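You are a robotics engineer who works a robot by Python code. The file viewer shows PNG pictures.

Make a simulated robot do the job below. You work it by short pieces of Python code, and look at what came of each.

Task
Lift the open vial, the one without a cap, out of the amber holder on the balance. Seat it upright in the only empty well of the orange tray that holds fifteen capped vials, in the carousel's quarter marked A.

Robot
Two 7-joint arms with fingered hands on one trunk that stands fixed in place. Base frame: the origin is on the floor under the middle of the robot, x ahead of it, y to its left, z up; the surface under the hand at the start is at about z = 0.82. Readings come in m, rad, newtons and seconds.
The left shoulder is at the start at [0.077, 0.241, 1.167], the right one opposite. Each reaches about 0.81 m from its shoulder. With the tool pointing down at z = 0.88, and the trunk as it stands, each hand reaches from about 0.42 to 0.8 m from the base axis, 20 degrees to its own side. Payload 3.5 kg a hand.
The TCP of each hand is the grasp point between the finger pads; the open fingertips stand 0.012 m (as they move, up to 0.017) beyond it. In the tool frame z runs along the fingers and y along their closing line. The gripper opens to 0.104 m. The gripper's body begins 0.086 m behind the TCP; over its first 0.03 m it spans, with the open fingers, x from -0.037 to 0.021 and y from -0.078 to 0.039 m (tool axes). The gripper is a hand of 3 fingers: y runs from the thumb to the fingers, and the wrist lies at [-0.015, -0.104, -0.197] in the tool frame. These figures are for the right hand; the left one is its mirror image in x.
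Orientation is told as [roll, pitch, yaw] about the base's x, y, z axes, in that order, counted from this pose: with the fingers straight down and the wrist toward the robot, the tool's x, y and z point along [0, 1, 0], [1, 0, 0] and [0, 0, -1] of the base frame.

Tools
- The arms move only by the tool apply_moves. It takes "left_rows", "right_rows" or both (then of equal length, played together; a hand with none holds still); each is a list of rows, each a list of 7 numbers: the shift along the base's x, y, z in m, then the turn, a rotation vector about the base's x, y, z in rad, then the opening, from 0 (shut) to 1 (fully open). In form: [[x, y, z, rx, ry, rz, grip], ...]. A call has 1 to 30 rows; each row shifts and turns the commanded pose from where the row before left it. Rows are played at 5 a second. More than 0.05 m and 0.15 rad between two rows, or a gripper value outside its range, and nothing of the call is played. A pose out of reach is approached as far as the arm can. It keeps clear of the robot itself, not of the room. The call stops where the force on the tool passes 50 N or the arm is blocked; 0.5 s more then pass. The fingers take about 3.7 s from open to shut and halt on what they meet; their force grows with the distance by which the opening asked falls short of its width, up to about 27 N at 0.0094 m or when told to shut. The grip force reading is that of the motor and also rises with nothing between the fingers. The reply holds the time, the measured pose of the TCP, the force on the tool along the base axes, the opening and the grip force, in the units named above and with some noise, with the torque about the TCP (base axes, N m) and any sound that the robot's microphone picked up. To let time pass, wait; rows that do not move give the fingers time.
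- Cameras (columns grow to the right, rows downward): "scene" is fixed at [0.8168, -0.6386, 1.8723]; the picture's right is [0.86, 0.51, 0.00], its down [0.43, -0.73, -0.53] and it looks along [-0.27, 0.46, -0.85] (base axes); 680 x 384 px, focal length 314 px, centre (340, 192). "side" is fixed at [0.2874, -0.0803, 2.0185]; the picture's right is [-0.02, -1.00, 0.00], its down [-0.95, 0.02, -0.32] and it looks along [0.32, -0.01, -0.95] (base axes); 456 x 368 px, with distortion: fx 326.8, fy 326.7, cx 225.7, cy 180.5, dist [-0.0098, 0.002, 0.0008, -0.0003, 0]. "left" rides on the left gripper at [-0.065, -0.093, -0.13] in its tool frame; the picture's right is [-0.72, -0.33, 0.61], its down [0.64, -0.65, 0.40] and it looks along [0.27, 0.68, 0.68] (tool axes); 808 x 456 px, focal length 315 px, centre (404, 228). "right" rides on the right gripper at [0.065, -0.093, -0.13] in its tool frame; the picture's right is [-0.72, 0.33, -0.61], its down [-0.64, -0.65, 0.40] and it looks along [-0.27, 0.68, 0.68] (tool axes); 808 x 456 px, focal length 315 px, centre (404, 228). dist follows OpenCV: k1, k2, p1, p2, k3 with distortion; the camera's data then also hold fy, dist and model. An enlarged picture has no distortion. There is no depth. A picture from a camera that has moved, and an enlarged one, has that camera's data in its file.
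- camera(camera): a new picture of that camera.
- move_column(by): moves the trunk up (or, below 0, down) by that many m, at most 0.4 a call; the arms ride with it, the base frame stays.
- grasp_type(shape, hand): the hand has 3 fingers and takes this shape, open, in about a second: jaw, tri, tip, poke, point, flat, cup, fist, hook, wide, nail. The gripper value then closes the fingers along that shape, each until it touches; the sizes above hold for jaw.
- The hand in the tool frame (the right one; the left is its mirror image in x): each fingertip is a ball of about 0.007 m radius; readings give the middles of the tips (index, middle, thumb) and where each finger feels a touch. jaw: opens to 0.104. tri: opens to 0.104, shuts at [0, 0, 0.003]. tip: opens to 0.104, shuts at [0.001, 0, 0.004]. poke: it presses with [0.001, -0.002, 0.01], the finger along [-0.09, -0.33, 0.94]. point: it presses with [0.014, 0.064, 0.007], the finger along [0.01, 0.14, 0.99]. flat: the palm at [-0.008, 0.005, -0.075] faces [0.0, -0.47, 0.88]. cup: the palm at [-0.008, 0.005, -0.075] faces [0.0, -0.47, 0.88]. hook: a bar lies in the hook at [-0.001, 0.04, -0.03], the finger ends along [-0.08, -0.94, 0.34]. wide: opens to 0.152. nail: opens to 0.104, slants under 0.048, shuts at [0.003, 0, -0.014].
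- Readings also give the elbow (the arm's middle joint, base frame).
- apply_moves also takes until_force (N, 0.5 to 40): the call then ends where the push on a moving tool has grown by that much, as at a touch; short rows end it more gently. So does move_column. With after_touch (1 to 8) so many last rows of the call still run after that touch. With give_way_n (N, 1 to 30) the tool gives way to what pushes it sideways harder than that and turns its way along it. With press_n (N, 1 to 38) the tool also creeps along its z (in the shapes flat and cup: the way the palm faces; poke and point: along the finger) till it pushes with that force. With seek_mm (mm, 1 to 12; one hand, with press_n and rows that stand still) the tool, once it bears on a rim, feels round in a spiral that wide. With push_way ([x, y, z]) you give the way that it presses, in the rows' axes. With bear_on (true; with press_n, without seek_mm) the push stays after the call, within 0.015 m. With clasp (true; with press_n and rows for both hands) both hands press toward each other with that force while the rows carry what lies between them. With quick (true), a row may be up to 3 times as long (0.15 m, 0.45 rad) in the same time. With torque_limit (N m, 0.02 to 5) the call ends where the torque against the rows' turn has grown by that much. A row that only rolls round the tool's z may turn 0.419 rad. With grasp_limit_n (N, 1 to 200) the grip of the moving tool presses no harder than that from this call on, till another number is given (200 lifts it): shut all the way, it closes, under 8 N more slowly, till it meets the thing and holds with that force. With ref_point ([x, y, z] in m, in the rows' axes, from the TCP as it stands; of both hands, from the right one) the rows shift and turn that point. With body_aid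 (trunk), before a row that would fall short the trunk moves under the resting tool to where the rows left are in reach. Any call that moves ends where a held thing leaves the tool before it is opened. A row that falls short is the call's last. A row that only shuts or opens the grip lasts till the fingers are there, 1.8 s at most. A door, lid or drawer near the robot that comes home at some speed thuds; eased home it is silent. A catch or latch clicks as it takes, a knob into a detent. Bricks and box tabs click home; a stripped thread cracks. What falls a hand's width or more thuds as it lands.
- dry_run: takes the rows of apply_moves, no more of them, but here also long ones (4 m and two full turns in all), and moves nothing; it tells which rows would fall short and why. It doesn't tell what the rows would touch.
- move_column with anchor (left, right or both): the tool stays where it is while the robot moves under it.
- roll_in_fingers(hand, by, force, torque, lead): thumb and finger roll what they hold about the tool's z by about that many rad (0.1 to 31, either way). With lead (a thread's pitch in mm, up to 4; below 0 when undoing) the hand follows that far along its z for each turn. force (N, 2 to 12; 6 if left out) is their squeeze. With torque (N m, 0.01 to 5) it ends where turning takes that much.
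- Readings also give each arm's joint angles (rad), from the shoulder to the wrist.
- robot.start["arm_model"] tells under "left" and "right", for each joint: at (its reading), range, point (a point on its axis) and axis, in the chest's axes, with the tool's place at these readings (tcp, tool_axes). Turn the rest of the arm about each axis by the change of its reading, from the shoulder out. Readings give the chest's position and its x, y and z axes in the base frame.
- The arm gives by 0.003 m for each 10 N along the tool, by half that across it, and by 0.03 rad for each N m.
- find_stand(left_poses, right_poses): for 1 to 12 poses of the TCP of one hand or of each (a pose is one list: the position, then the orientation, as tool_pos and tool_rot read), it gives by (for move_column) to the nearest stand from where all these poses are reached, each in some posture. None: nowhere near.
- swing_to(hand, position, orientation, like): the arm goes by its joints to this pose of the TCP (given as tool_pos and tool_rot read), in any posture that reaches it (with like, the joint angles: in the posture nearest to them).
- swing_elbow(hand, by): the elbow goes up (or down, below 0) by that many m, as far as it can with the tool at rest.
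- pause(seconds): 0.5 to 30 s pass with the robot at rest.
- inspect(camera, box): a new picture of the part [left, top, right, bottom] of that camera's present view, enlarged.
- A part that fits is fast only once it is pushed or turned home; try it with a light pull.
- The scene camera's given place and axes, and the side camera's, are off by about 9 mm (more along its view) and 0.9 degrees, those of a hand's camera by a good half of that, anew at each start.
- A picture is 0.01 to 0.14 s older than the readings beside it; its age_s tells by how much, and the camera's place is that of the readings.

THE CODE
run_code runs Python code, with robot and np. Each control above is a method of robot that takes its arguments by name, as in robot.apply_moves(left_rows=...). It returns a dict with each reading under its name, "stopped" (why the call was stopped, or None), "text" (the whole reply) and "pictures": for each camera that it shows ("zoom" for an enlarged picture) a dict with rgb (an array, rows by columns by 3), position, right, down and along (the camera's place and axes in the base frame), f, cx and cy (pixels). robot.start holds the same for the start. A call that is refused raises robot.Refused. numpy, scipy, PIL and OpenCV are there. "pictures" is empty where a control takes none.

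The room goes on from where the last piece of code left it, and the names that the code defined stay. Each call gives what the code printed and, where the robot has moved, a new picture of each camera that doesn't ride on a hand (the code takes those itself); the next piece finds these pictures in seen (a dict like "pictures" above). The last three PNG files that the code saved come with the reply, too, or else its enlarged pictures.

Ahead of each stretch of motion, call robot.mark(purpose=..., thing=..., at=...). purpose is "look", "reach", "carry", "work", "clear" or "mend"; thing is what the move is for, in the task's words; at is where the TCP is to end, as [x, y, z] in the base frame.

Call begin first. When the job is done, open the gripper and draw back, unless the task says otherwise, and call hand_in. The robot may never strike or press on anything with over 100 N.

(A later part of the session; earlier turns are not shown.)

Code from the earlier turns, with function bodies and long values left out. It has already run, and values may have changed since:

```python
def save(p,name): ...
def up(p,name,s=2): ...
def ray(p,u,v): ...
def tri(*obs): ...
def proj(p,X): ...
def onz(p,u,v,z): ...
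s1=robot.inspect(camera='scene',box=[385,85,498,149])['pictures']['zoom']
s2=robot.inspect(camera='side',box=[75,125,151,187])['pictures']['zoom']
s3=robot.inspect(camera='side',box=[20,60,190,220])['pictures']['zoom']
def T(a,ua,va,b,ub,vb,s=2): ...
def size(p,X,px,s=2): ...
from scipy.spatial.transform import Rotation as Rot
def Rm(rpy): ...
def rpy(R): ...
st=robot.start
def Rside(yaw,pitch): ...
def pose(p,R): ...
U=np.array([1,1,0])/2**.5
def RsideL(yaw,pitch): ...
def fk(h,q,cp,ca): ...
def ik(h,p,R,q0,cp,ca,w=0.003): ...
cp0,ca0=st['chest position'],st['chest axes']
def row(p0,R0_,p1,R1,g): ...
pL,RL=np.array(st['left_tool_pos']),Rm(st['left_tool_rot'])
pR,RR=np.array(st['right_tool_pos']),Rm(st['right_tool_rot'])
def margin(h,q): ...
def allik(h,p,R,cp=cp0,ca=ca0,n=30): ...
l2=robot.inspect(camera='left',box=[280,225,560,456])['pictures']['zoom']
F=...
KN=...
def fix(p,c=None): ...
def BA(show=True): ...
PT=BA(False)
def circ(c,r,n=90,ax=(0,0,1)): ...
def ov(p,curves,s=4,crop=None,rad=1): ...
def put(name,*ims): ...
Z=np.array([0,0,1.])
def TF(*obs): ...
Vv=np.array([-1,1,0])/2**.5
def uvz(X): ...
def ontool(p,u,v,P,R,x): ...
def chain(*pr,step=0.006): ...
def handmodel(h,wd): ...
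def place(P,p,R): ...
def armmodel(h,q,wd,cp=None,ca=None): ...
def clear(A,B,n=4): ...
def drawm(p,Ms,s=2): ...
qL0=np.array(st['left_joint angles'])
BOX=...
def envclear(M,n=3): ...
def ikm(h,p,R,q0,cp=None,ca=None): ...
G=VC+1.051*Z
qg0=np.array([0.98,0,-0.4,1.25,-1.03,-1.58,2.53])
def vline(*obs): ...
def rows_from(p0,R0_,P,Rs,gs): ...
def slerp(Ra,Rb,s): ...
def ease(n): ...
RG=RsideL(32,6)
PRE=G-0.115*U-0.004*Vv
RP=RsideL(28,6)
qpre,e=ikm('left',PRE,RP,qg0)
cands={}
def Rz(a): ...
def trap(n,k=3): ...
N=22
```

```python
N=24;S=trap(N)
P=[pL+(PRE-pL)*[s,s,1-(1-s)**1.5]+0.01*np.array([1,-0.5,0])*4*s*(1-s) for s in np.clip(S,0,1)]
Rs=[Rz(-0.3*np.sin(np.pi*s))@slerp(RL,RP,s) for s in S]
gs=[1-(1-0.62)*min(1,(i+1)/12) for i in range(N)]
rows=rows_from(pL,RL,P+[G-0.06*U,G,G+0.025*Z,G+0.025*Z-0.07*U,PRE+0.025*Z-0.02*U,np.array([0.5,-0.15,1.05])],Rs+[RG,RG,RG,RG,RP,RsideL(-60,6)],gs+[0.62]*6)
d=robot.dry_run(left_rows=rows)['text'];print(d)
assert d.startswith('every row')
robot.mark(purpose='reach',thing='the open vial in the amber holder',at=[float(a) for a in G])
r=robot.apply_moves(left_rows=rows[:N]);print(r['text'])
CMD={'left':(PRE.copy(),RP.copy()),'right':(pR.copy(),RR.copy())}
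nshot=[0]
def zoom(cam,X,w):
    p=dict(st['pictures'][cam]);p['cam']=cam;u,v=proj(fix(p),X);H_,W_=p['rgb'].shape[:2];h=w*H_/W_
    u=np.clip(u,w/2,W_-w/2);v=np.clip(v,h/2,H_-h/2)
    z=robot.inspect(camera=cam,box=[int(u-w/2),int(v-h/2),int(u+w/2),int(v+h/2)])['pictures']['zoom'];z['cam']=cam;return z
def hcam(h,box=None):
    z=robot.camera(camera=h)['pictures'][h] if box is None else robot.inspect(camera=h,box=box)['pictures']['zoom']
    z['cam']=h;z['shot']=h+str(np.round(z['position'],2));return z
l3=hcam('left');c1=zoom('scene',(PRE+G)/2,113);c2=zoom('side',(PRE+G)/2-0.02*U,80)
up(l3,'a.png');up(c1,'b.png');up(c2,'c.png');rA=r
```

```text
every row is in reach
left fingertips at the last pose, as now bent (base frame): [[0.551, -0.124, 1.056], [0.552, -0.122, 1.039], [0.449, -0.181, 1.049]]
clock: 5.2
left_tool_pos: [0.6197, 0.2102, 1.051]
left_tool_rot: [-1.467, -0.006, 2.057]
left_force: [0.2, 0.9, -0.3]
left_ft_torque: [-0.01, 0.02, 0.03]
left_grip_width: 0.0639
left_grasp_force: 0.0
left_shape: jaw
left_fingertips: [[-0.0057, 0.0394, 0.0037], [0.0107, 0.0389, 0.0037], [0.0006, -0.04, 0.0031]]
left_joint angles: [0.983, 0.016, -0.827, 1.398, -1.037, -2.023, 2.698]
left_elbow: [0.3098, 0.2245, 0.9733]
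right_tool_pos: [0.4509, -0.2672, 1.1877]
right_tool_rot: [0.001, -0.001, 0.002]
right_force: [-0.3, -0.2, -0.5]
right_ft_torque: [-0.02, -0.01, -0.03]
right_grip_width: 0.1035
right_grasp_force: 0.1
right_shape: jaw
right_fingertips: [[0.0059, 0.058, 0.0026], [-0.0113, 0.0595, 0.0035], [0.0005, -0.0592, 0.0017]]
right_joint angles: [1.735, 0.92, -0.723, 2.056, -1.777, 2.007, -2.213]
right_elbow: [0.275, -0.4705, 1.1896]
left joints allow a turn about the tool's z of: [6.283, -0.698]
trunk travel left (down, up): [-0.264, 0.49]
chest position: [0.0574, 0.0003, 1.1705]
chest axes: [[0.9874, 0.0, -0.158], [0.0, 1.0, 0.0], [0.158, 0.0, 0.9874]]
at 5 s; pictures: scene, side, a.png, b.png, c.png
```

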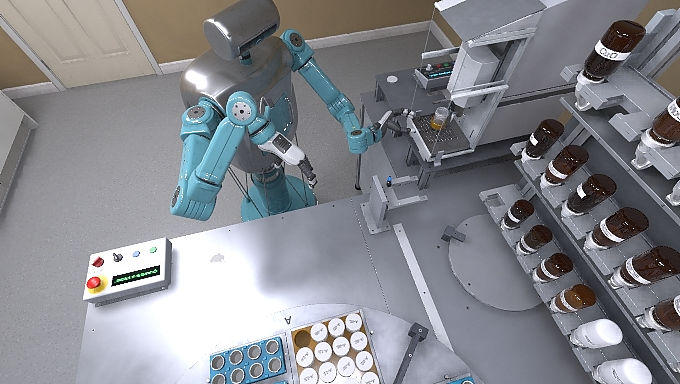

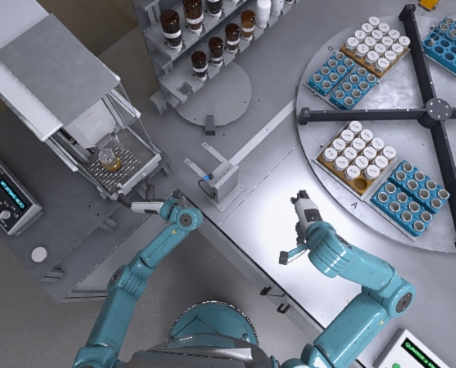

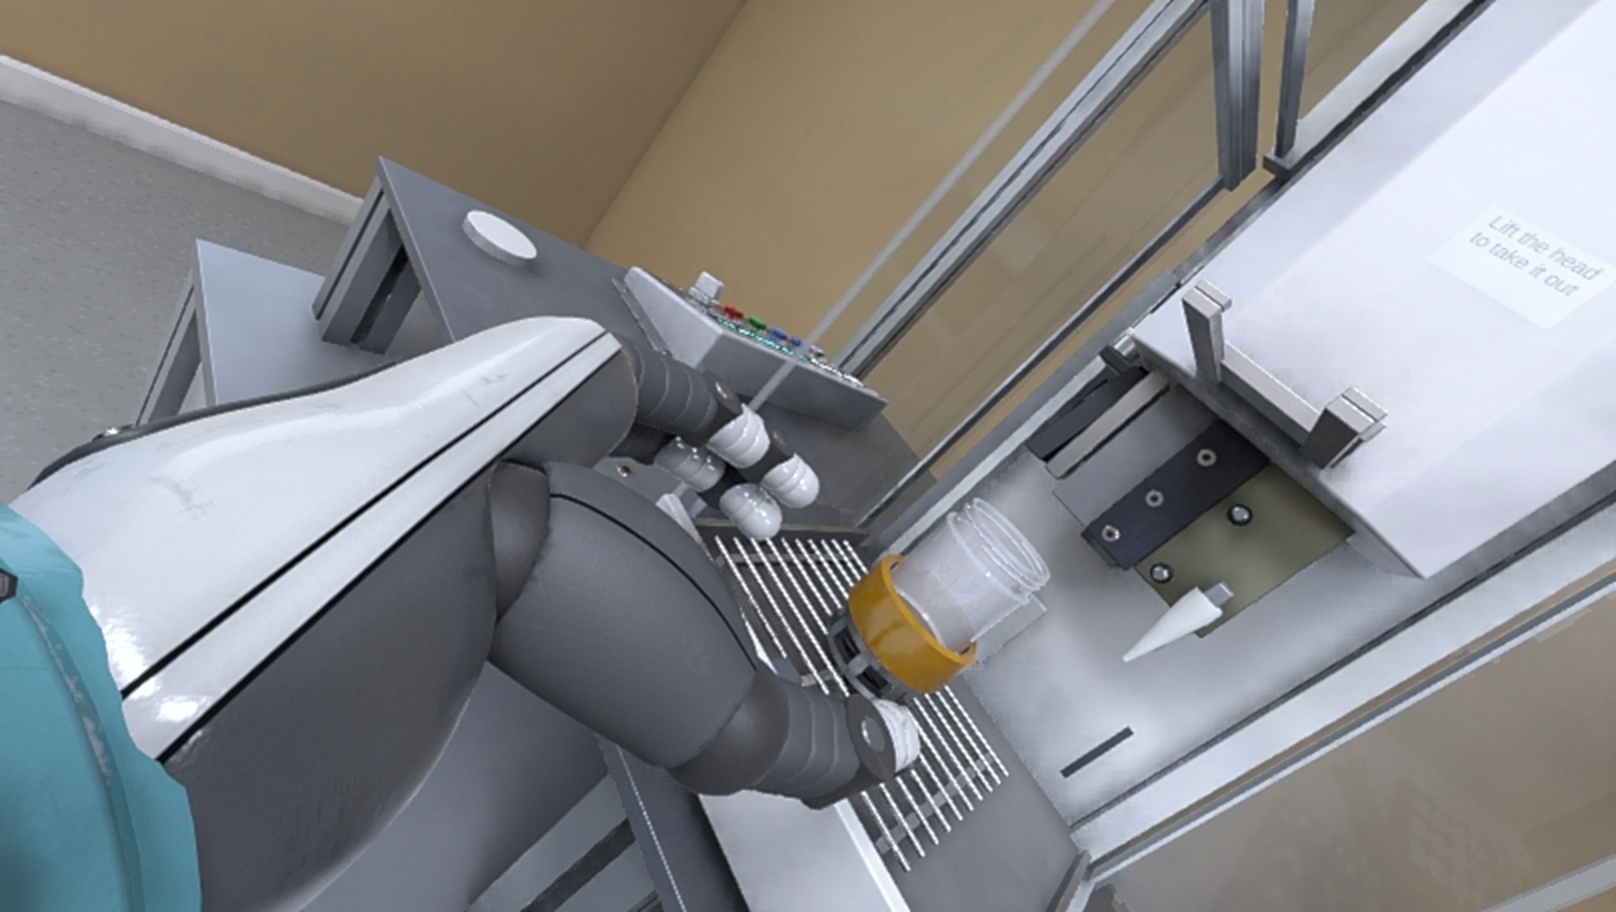

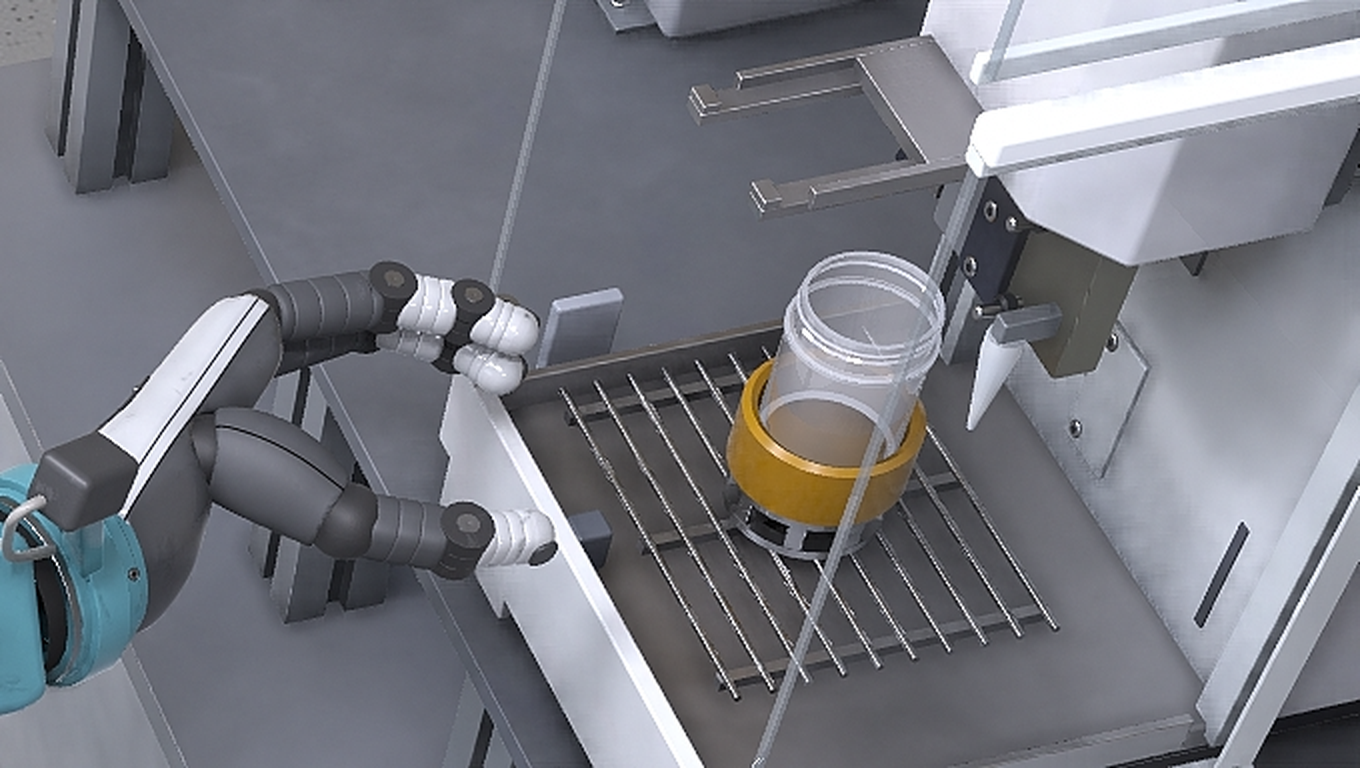

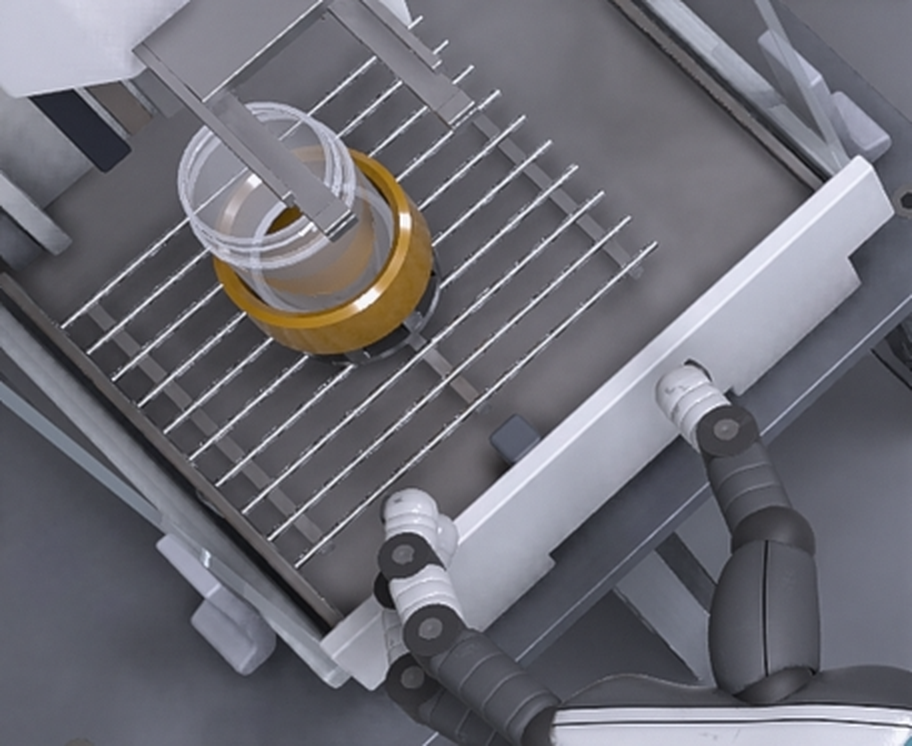

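```python
def tp(r,h): return np.array(r[h+'_tool_pos']),Rm(r[h+'_tool_rot'])
def tips(r,h): p,R=tp(r,h);return p+np.array(r[h+'_fingertips'])@R.T
tA=tips(rA,'left');print(tA)
print(TF((c1,516,330),(c2,410,513)),TF((c1,533,535),(c2,682,389)))
print(proj(fix(l3),tA)*2, proj(fix(l3),np.array([PT[k] for k in('rod1R','rod10R','rod1L','bs1','bs2','forkL','forkR','vtop','htop')]))*2)
KN+=[(tA[0],c1,516,330),(tA[0],c2,410,513),(tA[1],c1,500,371),(tA[2],c1,533,535),(tA[2],c2,682,389),(tA[0],l3,795,484),(tA[1],l3,759,517)]
F['rod1R'].append((l3,906,868));F['rod10R'].append((l3,1007,773));F['rod1L'].append((l3,717,539))
F['cone']=[(s1,790,441),(l3,1125,659)]
PT=BA(False)
for n in ('vtop','htop','well','ts','cone'): print(n,PT[n])
pA,RA=tp(rA,'left')
for n,o in {'iPIP':[(c1,394,280),(c2,430,627)],'iDIP':[(c1,473,298),(c2,402,554)],'tIP':[(c1,467,521),(c2,727,428)]}.items():
    X,e=TF(*o);print(n,RA.T@(X-pA),e)
print('mPIP outer',ontool(c2,386,680,pA,RA,0.018),'mPIP',ontool(c2,413,678,pA,RA,0.010))
print(fk('left',rA['left_joint angles'],cp0,ca0)[0])
l4=hcam('left',[390,230,610,354])
vt=np.r_[(PT['vtop'][:2]+PT['htop'][:2])/2,PT['vtop'][2]]
cs=[circ(vt,0.0215),circ(vt-0.011*Z,0.0235),circ(np.r_[vt[:2],PT['htop'][2]],0.0235),circ(PT['htop'],0.029)]
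put('a.png',ov(l4,cs,s=2));put('b.png',ov(c1,cs,crop=(vt-0.035*Z,350)),ov(c2,cs,crop=(vt-0.035*Z,350)))
put('c.png',drawm(c2,[place(handmodel('left',0.064),pA,RA)]))
```

```text
[[0.6051 0.247  1.0565]
 [0.6038 0.2459 1.0402]
 [0.6411 0.1763 1.0498]]
(array([0.6045, 0.2524, 1.0531]), [0.0, 0.0]) (array([0.6413, 0.1814, 1.0462]), [0.0001, 0.0001])
[[797.2763 480.4475]
 [760.9746 513.9385]
 [885.2528 734.4589]] [[ 893.348   858.4813]
 [ 994.3872  767.9184]
 [ 709.4847  535.2418]
 [ 620.1233  466.8904]
 [ 552.6217  459.3092]
 [1200.6203  285.4864]
 [1339.5006  396.7801]
 [1000.1075  537.5298]
 [ 920.6399  600.5042]]
scene [-0.0021 -0.0011 -0.0003  0.0133 -0.0006  0.0178]
side [-0.0017  0.0022 -0.0004  0.0034 -0.0016  0.0071]
left [ 0.0001 -0.0033 -0.0015 -0.0015 -0.0012  0.0027]
right [0.0004 0.0003 0.0053 0.0045 0.0082 0.0053]
sd vtop [0.0008 0.0012 0.0013] well [0.0018 0.0018 0.0023]
vtop [0.6989 0.2902 1.0753]
htop [0.6981 0.2915 1.0308]
well [ 0.6439 -0.5784  0.8809]
ts [ 0.475  -0.1202  0.8208]
cone [0.7419 0.252  1.0778]
iPIP [-0.0163  0.0461 -0.036 ] [0.0003, 0.0003]
iDIP [-0.0129  0.0453 -0.0106] [0.0004, 0.0004]
tIP [-0.0099 -0.046  -0.0193] [0.0003, 0.0003]
mPIP outer [ 0.018   0.0679 -0.0255] mPIP [ 0.01    0.0598 -0.033 ]
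[0.6196 0.2127 1.0516]
at 5 s; pictures: a.png, b.png, c.png
```

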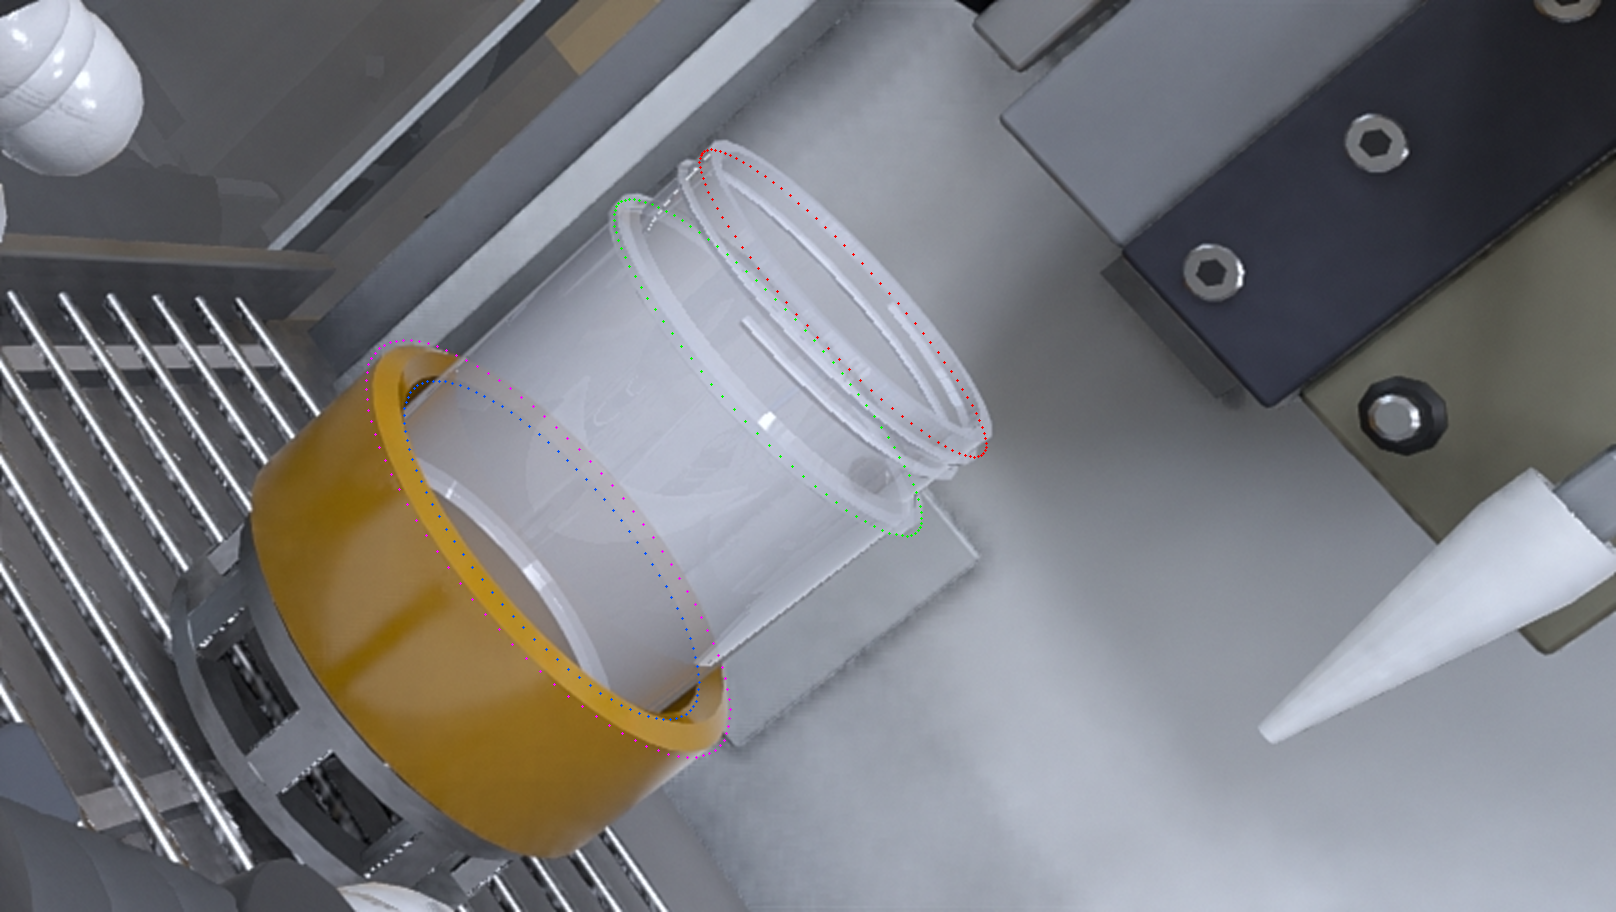

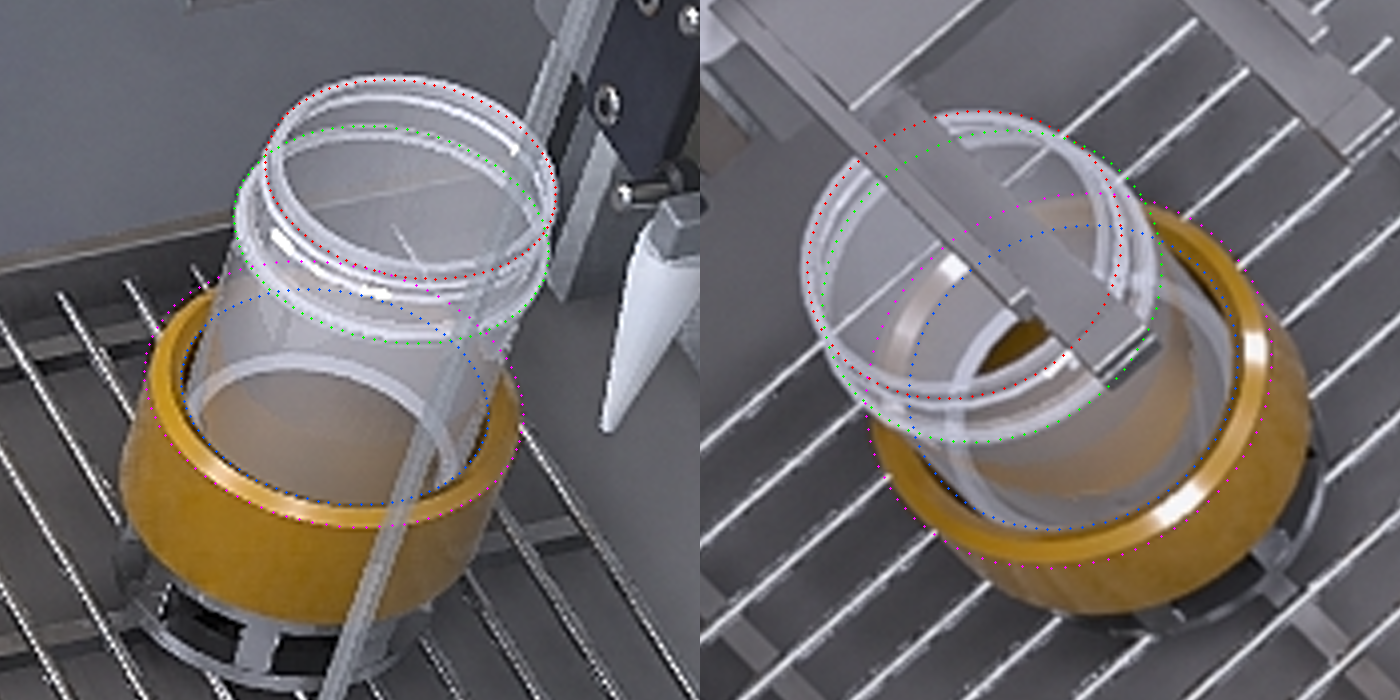

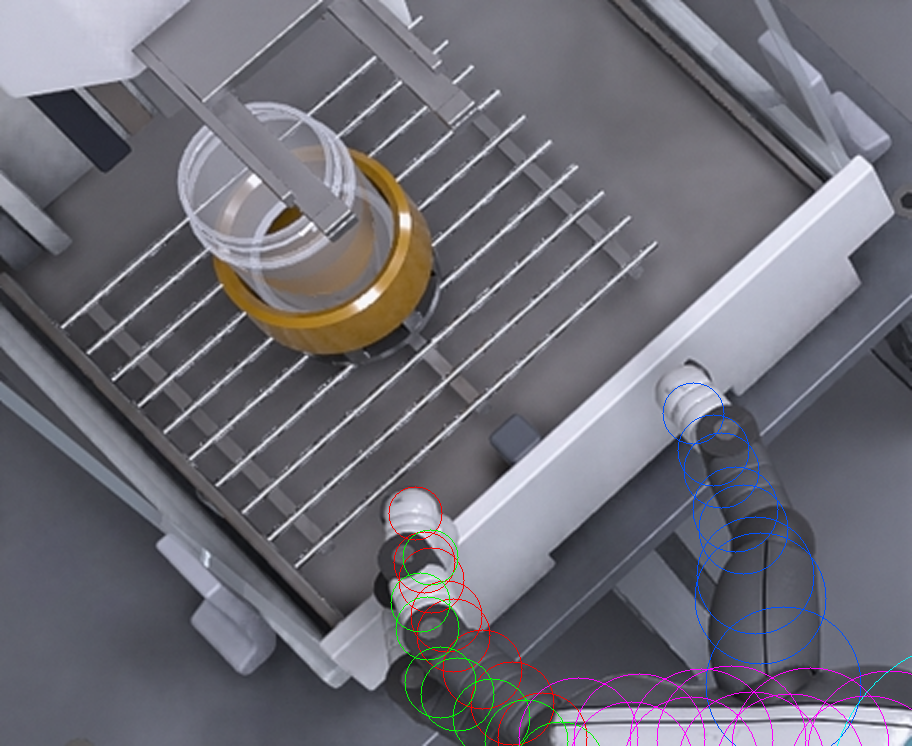

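```python
VC=np.array([0.6987,0.2908,0.])
for k in BOX:
    if not k.startswith('table'): BOX[k]=(np.array(BOX[k][0])+[0,0,0.004],np.array(BOX[k][1])+[0,0,0.004])
RG=RsideL(35,6);G=VC+1.055*Z-0.0015*RG[:,2]*[1,1,0]-0.0005*Vv
pA,RA=tp(rA,'left')
N=12;S=trap(N,1);a0=uvz(pA);a1=uvz(G);print(a0,a1)
P=[VC+U*(a0[0]+(a1[0]-a0[0])*s)+Vv*(a0[1]+(a1[1]-a0[1])*s**3)+Z*(a0[2]+(a1[2]-a0[2])*min(1,1.6*s)) for s in S]
Rs=[slerp(RA,RG,min(1,1.3*s)) for s in S]
rows=rows_from(pA,RA,P+[G+0.025*Z,G+0.025*Z-0.06*U,G+0.025*Z-0.13*U,np.array([0.5,-0.15,1.05])],Rs+[RG,RsideL(32,6),RsideL(24,6),RsideL(-60,6)],[0.62]*20)
d=robot.dry_run(left_rows=rows)['text'];print(d);assert d.startswith('every row')
robot.mark(purpose='reach',thing='the open vial in the amber holder',at=[float(a) for a in G])
r=robot.apply_moves(left_rows=rows[:N],until_force=4);print(r['text']);print(G,rpy(RG));rB=r
l5=hcam('left');c1=zoom('scene',G-0.03*U,113);c2=zoom('side',G-0.03*U+0.02*Vv,80)
up(l5,'a.png');up(c1,'b.png');up(c2,'c.png')
```

```text
[-0.1129 -0.0011  1.051 ] [-0.0015 -0.0002  1.055 ]
every row is in reach
left fingertips at the last pose, as now bent (base frame): [[0.536, -0.132, 1.055], [0.535, -0.13, 1.038], [0.466, -0.17, 1.05]]
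clock: 10.0
left_tool_pos: [0.6973, 0.2921, 1.0556]
left_tool_rot: [-1.468, 0.006, 2.183]
left_force: [0.5, 0.0, 0.0]
left_ft_torque: [0.01, -0.03, 0.0]
left_grip_width: 0.0639
left_grasp_force: 0.0
left_shape: jaw
left_fingertips: [[-0.0057, 0.0394, 0.0037], [0.0107, 0.0389, 0.0037], [0.0006, -0.04, 0.0031]]
left_joint angles: [1.178, -0.033, -0.627, 0.874, -1.005, -1.775, 2.896]
left_elbow: [0.3459, 0.2138, 1.0312]
right_tool_pos: [0.4509, -0.2671, 1.1876]
right_tool_rot: [0.001, -0.001, 0.002]
right_force: [-0.2, 0.6, 0.2]
right_ft_torque: [0.03, 0.01, 0.02]
right_grip_width: 0.1035
right_grasp_force: 0.1
right_shape: jaw
right_fingertips: [[0.0059, 0.058, 0.0026], [-0.0113, 0.0595, 0.0035], [0.0005, -0.0592, 0.0017]]
right_joint angles: [1.735, 0.92, -0.723, 2.056, -1.777, 2.007, -2.213]
right_elbow: [0.275, -0.4705, 1.1896]
left joints allow a turn about the tool's z of: [6.283, -0.175]
trunk travel left (down, up): [-0.264, 0.49]
chest position: [0.0575, 0.0004, 1.1705]
chest axes: [[0.9874, 0.0, -0.1581], [0.0, 1.0, -0.0001], [0.1581, 0.0001, 0.9874]]
[0.6978 0.2896 1.055 ] [-1.4661  0.      2.1817]
at 10 s; pictures: scene, side, a.png, b.png, c.png
```

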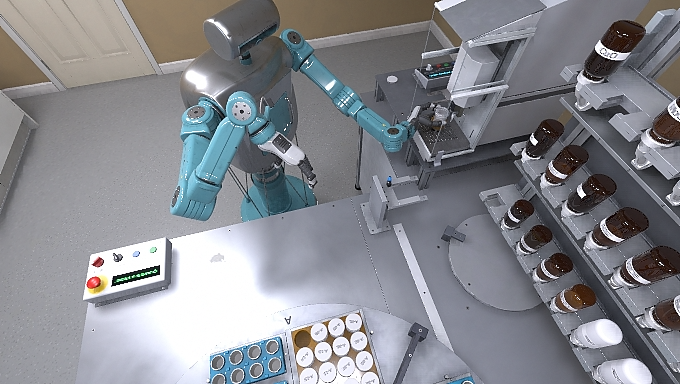

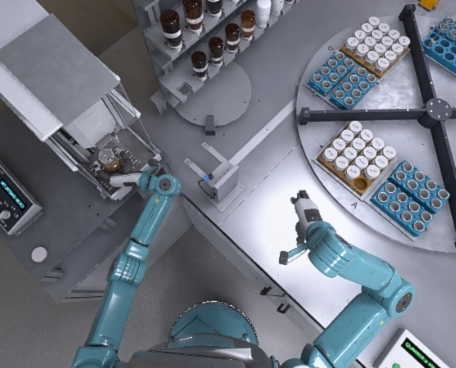

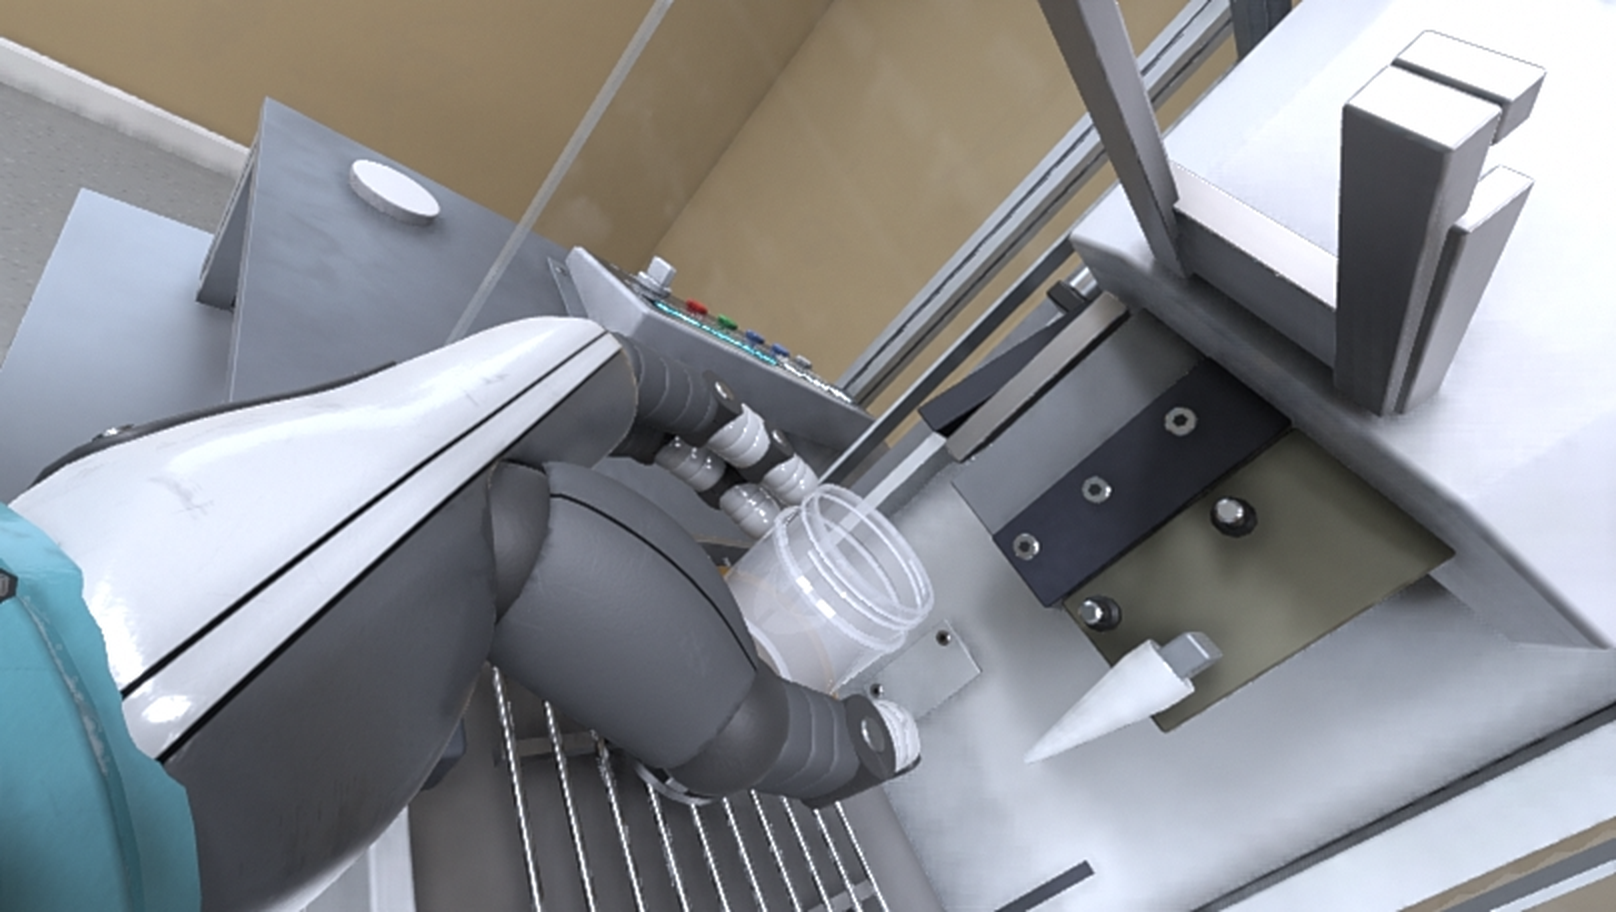

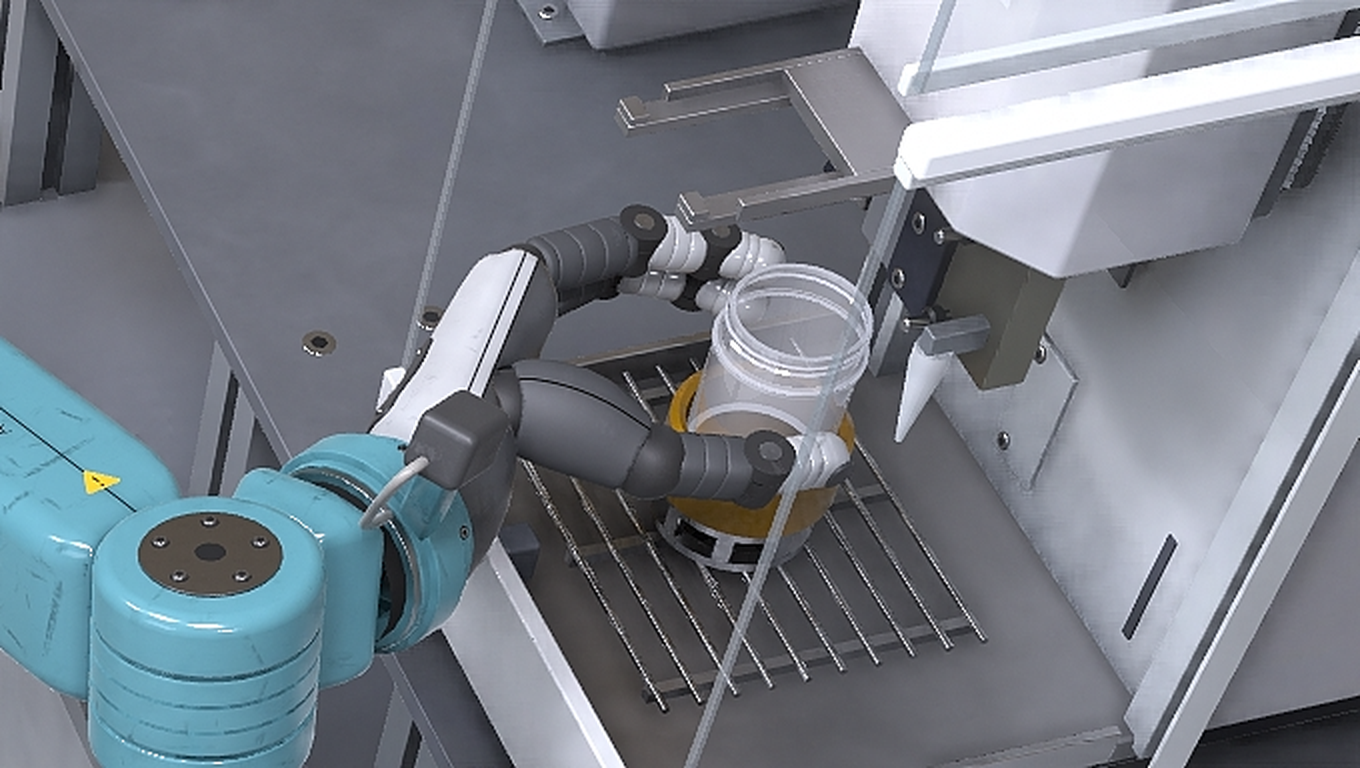

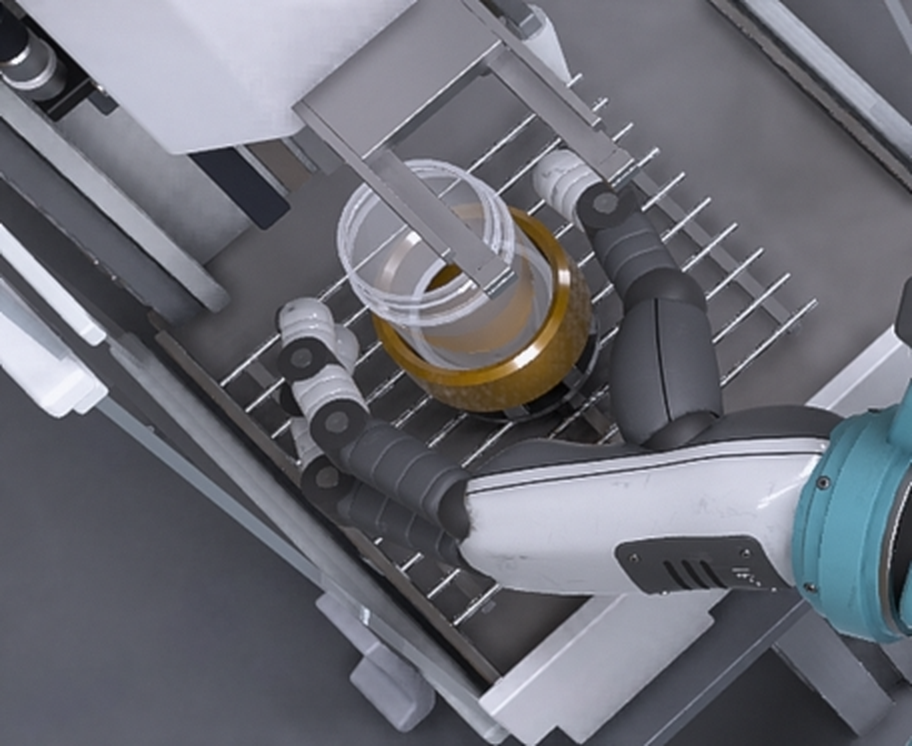

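```python
CMD['left']=(G+(PRE-pA),RG@RA.T@RP)
tB=tips(rB,'left');print(tB,proj(fix(c1),tB)*2,proj(fix(c2),tB)*2)
print(TF((c1,764,260),(c2,304,322)),TF((c1,828,457),(c2,557,177)))
l6=hcam('left',[320,220,560,390])
vt=VC+1.076*Z
cs=[circ(vt,0.0215),circ(vt-0.011*Z,0.0235),circ(VC+1.031*Z,0.0235),tB]
put('a.png',ov(l6,cs,s=2,rad=2))
pB,RB=tp(rB,'left');print(RB.T@(VC+pB[2]*Z-pB))
print(envclear(place(handmodel('left',0.046),pB+0.028*Z,RB),5))
```

```text
[[0.6781 0.3268 1.0607]
 [0.6771 0.3254 1.0443]
 [0.7228 0.2611 1.0549]] [[764.368  258.2761]
 [746.3405 300.0561]
 [824.7716 454.7816]] [[301.1397 322.8327]
 [328.0352 347.5752]
 [557.4522 177.9887]]
(array([0.6783, 0.3259, 1.0608]), [0.0, 0.0]) (array([0.7237, 0.2616, 1.054 ]), [0.0001, 0.0001])
[-0.     -0.0019  0.0004]
[(0.0099, 'middle', 'glassL'), (0.016, 'thumb', 'cone'), (0.0191, 'index', 'glassL'), (0.022, 'palm', 'glassL'), (0.0293, 'index', 'head')]
at 10 s; pictures: a.png
```

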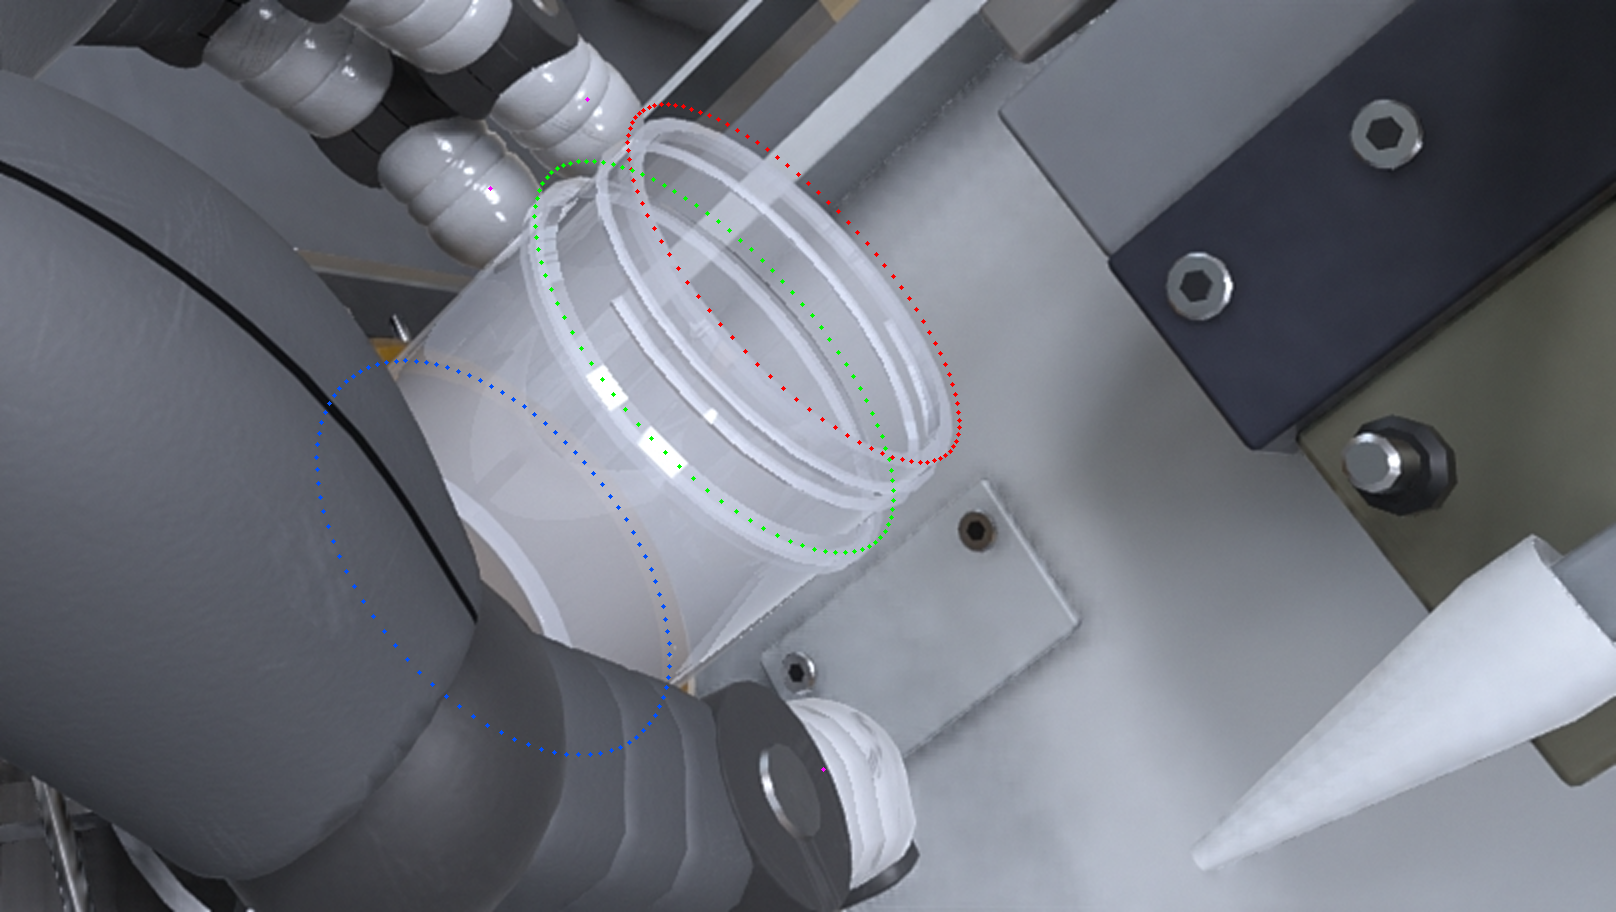

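```python
def short(r,h):
    print('\n'.join(l for l in r['text'].split('\n') if (l.startswith(h) or not l.startswith(('left','right','chest axes','trunk')))))
def go(h,P,Rs,gs,**kw):
    rows=rows_from(*CMD[h],P,Rs,gs);r=robot.apply_moves(**{h+'_rows':rows},**kw)
    CMD[h]=(np.array(P[-1]),Rs[-1]) if not r['stopped'] else tp(r,h)
    return r
pc,Rc=CMD['left'];pg=pc-0.002*Rc[:,1]-0.0004*Rc[:,2]-0.001*Z
robot.mark(purpose='reach',thing='the open vial in the amber holder',at=[float(a) for a in pg])
r=go('left',[pg,pg],[Rc,Rc],[0.55,0.0],grasp_limit_n=10);short(r,'left');rC=r
l6=hcam('left',[320,220,560,390]);c1=zoom('scene',G-0.03*U,113);c2=zoom('side',G-0.03*U+0.02*Vv,80)
up(l6,'a.png');put('b.png',ov(c1,cs[:3],crop=(vt-0.025*Z,350)),ov(c2,cs[:3],crop=(vt-0.025*Z,350)))
```

```text
clock: 11.9
left_tool_pos: [0.6986, 0.2911, 1.0534]
left_tool_rot: [-1.468, 0.006, 2.183]
left_force: [-0.3, 0.1, -0.9]
left_ft_torque: [0.0, -0.01, 0.02]
left_grip_width: 0.0365
left_grasp_force: 10.0
left_shape: jaw
left_fingertips: [[-0.0059, 0.0241, 0.004], [0.011, 0.025, 0.0046], [-0.0007, -0.0275, 0.0035]]
left_touch: [[-0.0063, 0.0198, 0.0041], [0.0109, 0.0197, 0.0046], [0.0002, -0.0222, 0.0018]]
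left_joint angles: [1.194, -0.026, -0.667, 0.855, -0.963, -1.787, 2.915]
left_elbow: [0.3467, 0.2154, 1.0294]
left joints allow a turn about the tool's z of: [6.283, -0.175]
chest position: [0.0573, 0.0003, 1.1709]
at 12 s; pictures: scene, side, a.png, b.png
```

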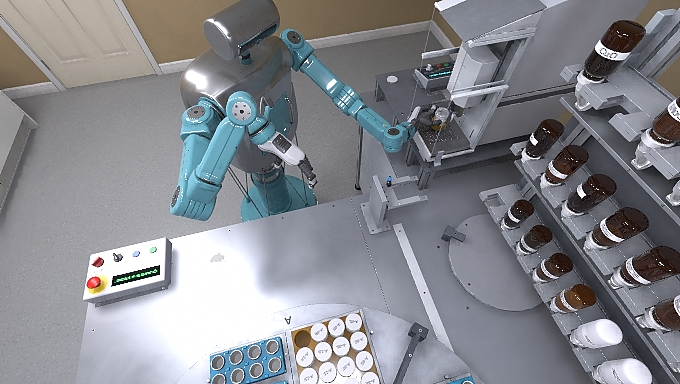

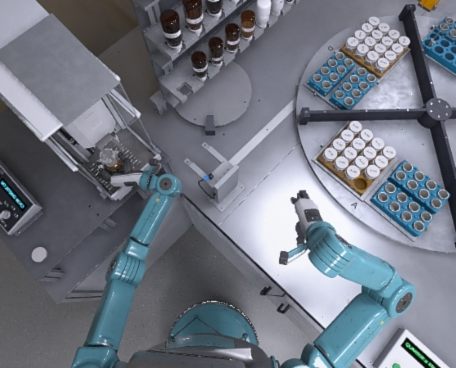

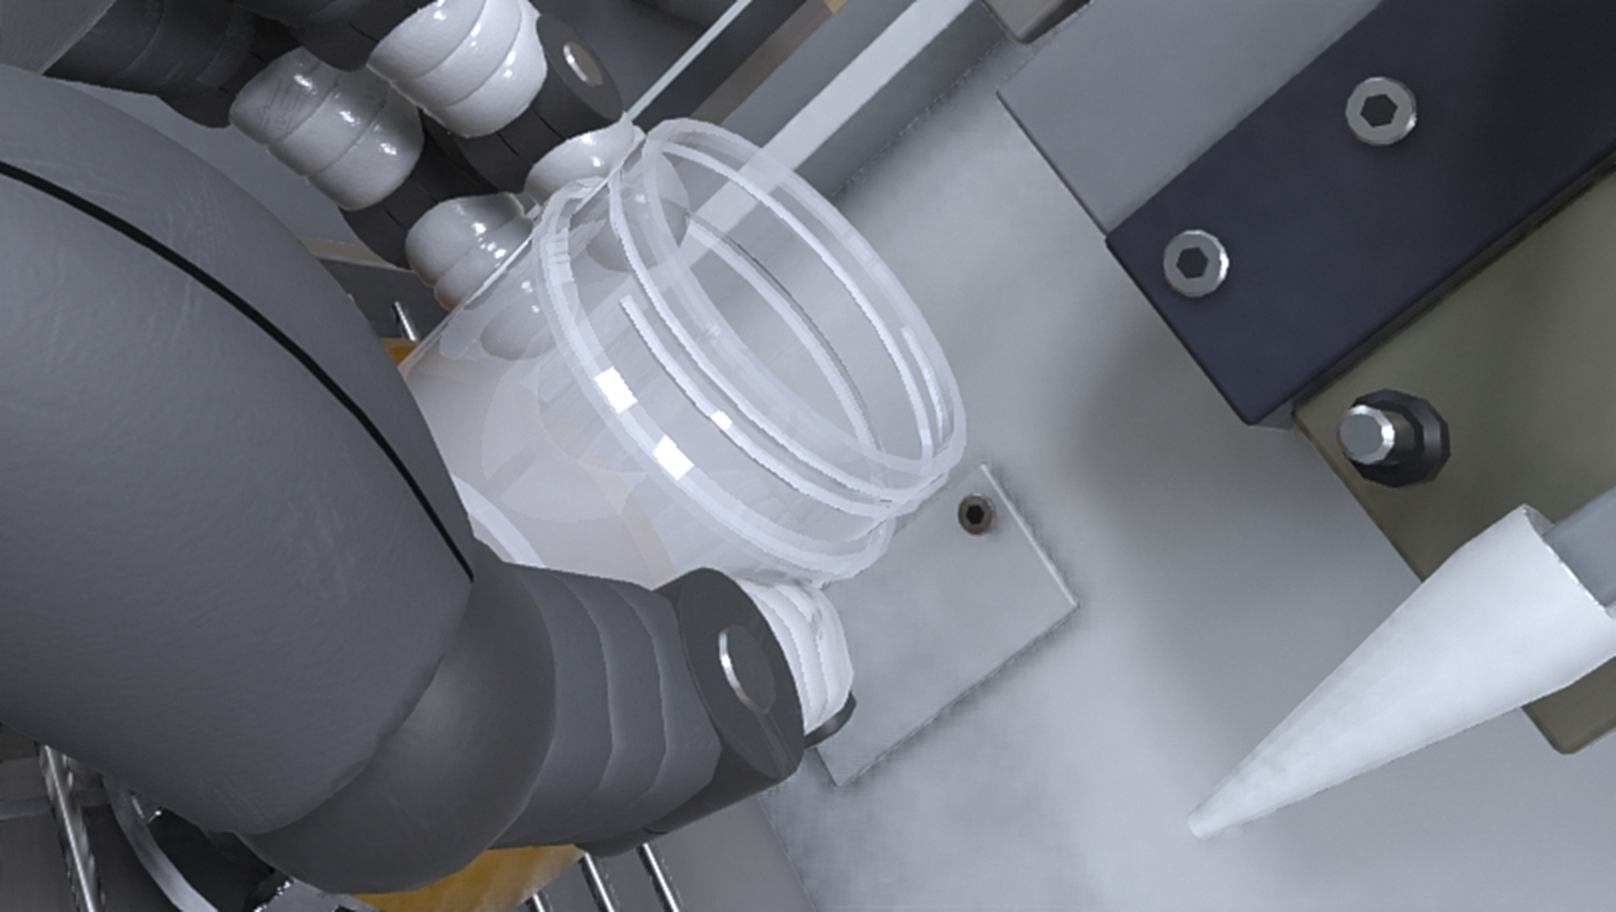

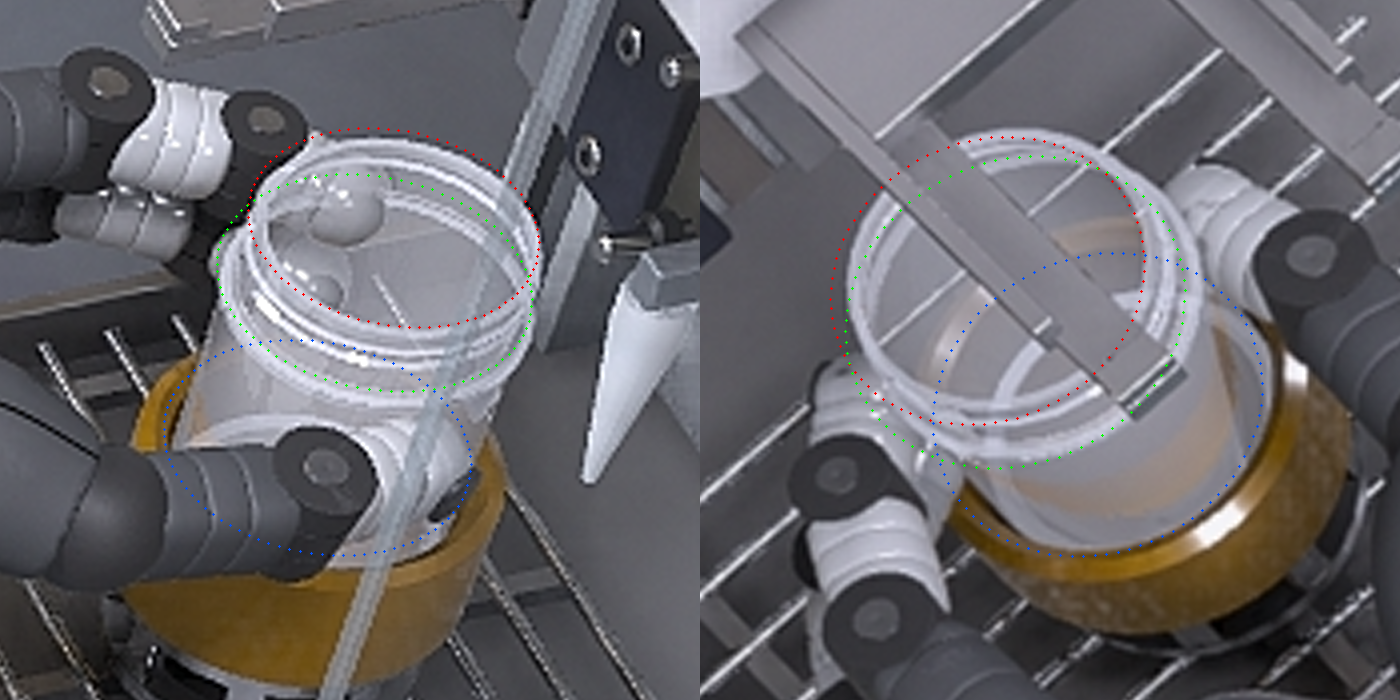

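```python
pc,Rc=CMD['left'];S=trap(6,1)
robot.mark(purpose='carry',thing='the open vial',at=[float(a) for a in pc+0.03*Z])
r=go('left',[pc+0.03*Z*s for s in S],[Rc]*6,[0.0]*6,until_force=6);short(r,'left');rD=r
l6=hcam('left');c1=zoom('scene',G-0.03*U,113);c2=zoom('side',G-0.02*U+0.02*Vv,80)
up(l6,'a.png');up(c1,'b.png');up(c2,'c.png')
```

```text
clock: 13.9
left_tool_pos: [0.6972, 0.2899, 1.0774]
left_tool_rot: [-1.46, 0.005, 2.184]
left_force: [-0.6, -0.4, -1.5]
left_ft_torque: [-0.04, 0.0, -0.02]
left_grip_width: 0.0359
left_grasp_force: 9.9
left_shape: jaw
left_fingertips: [[-0.0059, 0.0241, 0.004], [0.011, 0.025, 0.0046], [-0.0007, -0.0275, 0.0035]]
left_touch: [[-0.0065, 0.019, 0.0045], [0.0118, 0.0205, 0.0051], [-0.0001, -0.0221, 0.002]]
left_joint angles: [1.218, -0.019, -0.656, 0.904, -0.965, -1.806, 2.848]
left_elbow: [0.3512, 0.2181, 1.0386]
left joints allow a turn about the tool's z of: [6.283, -0.349]
chest position: [0.0574, 0.0003, 1.1709]
stopped in row 6 (left hand): the force on the tool changed by as much as was asked; the commanded pose now lies on the row's line, as far along as the tool got
at 14 s; pictures: scene, side, a.png, b.png, c.png
```

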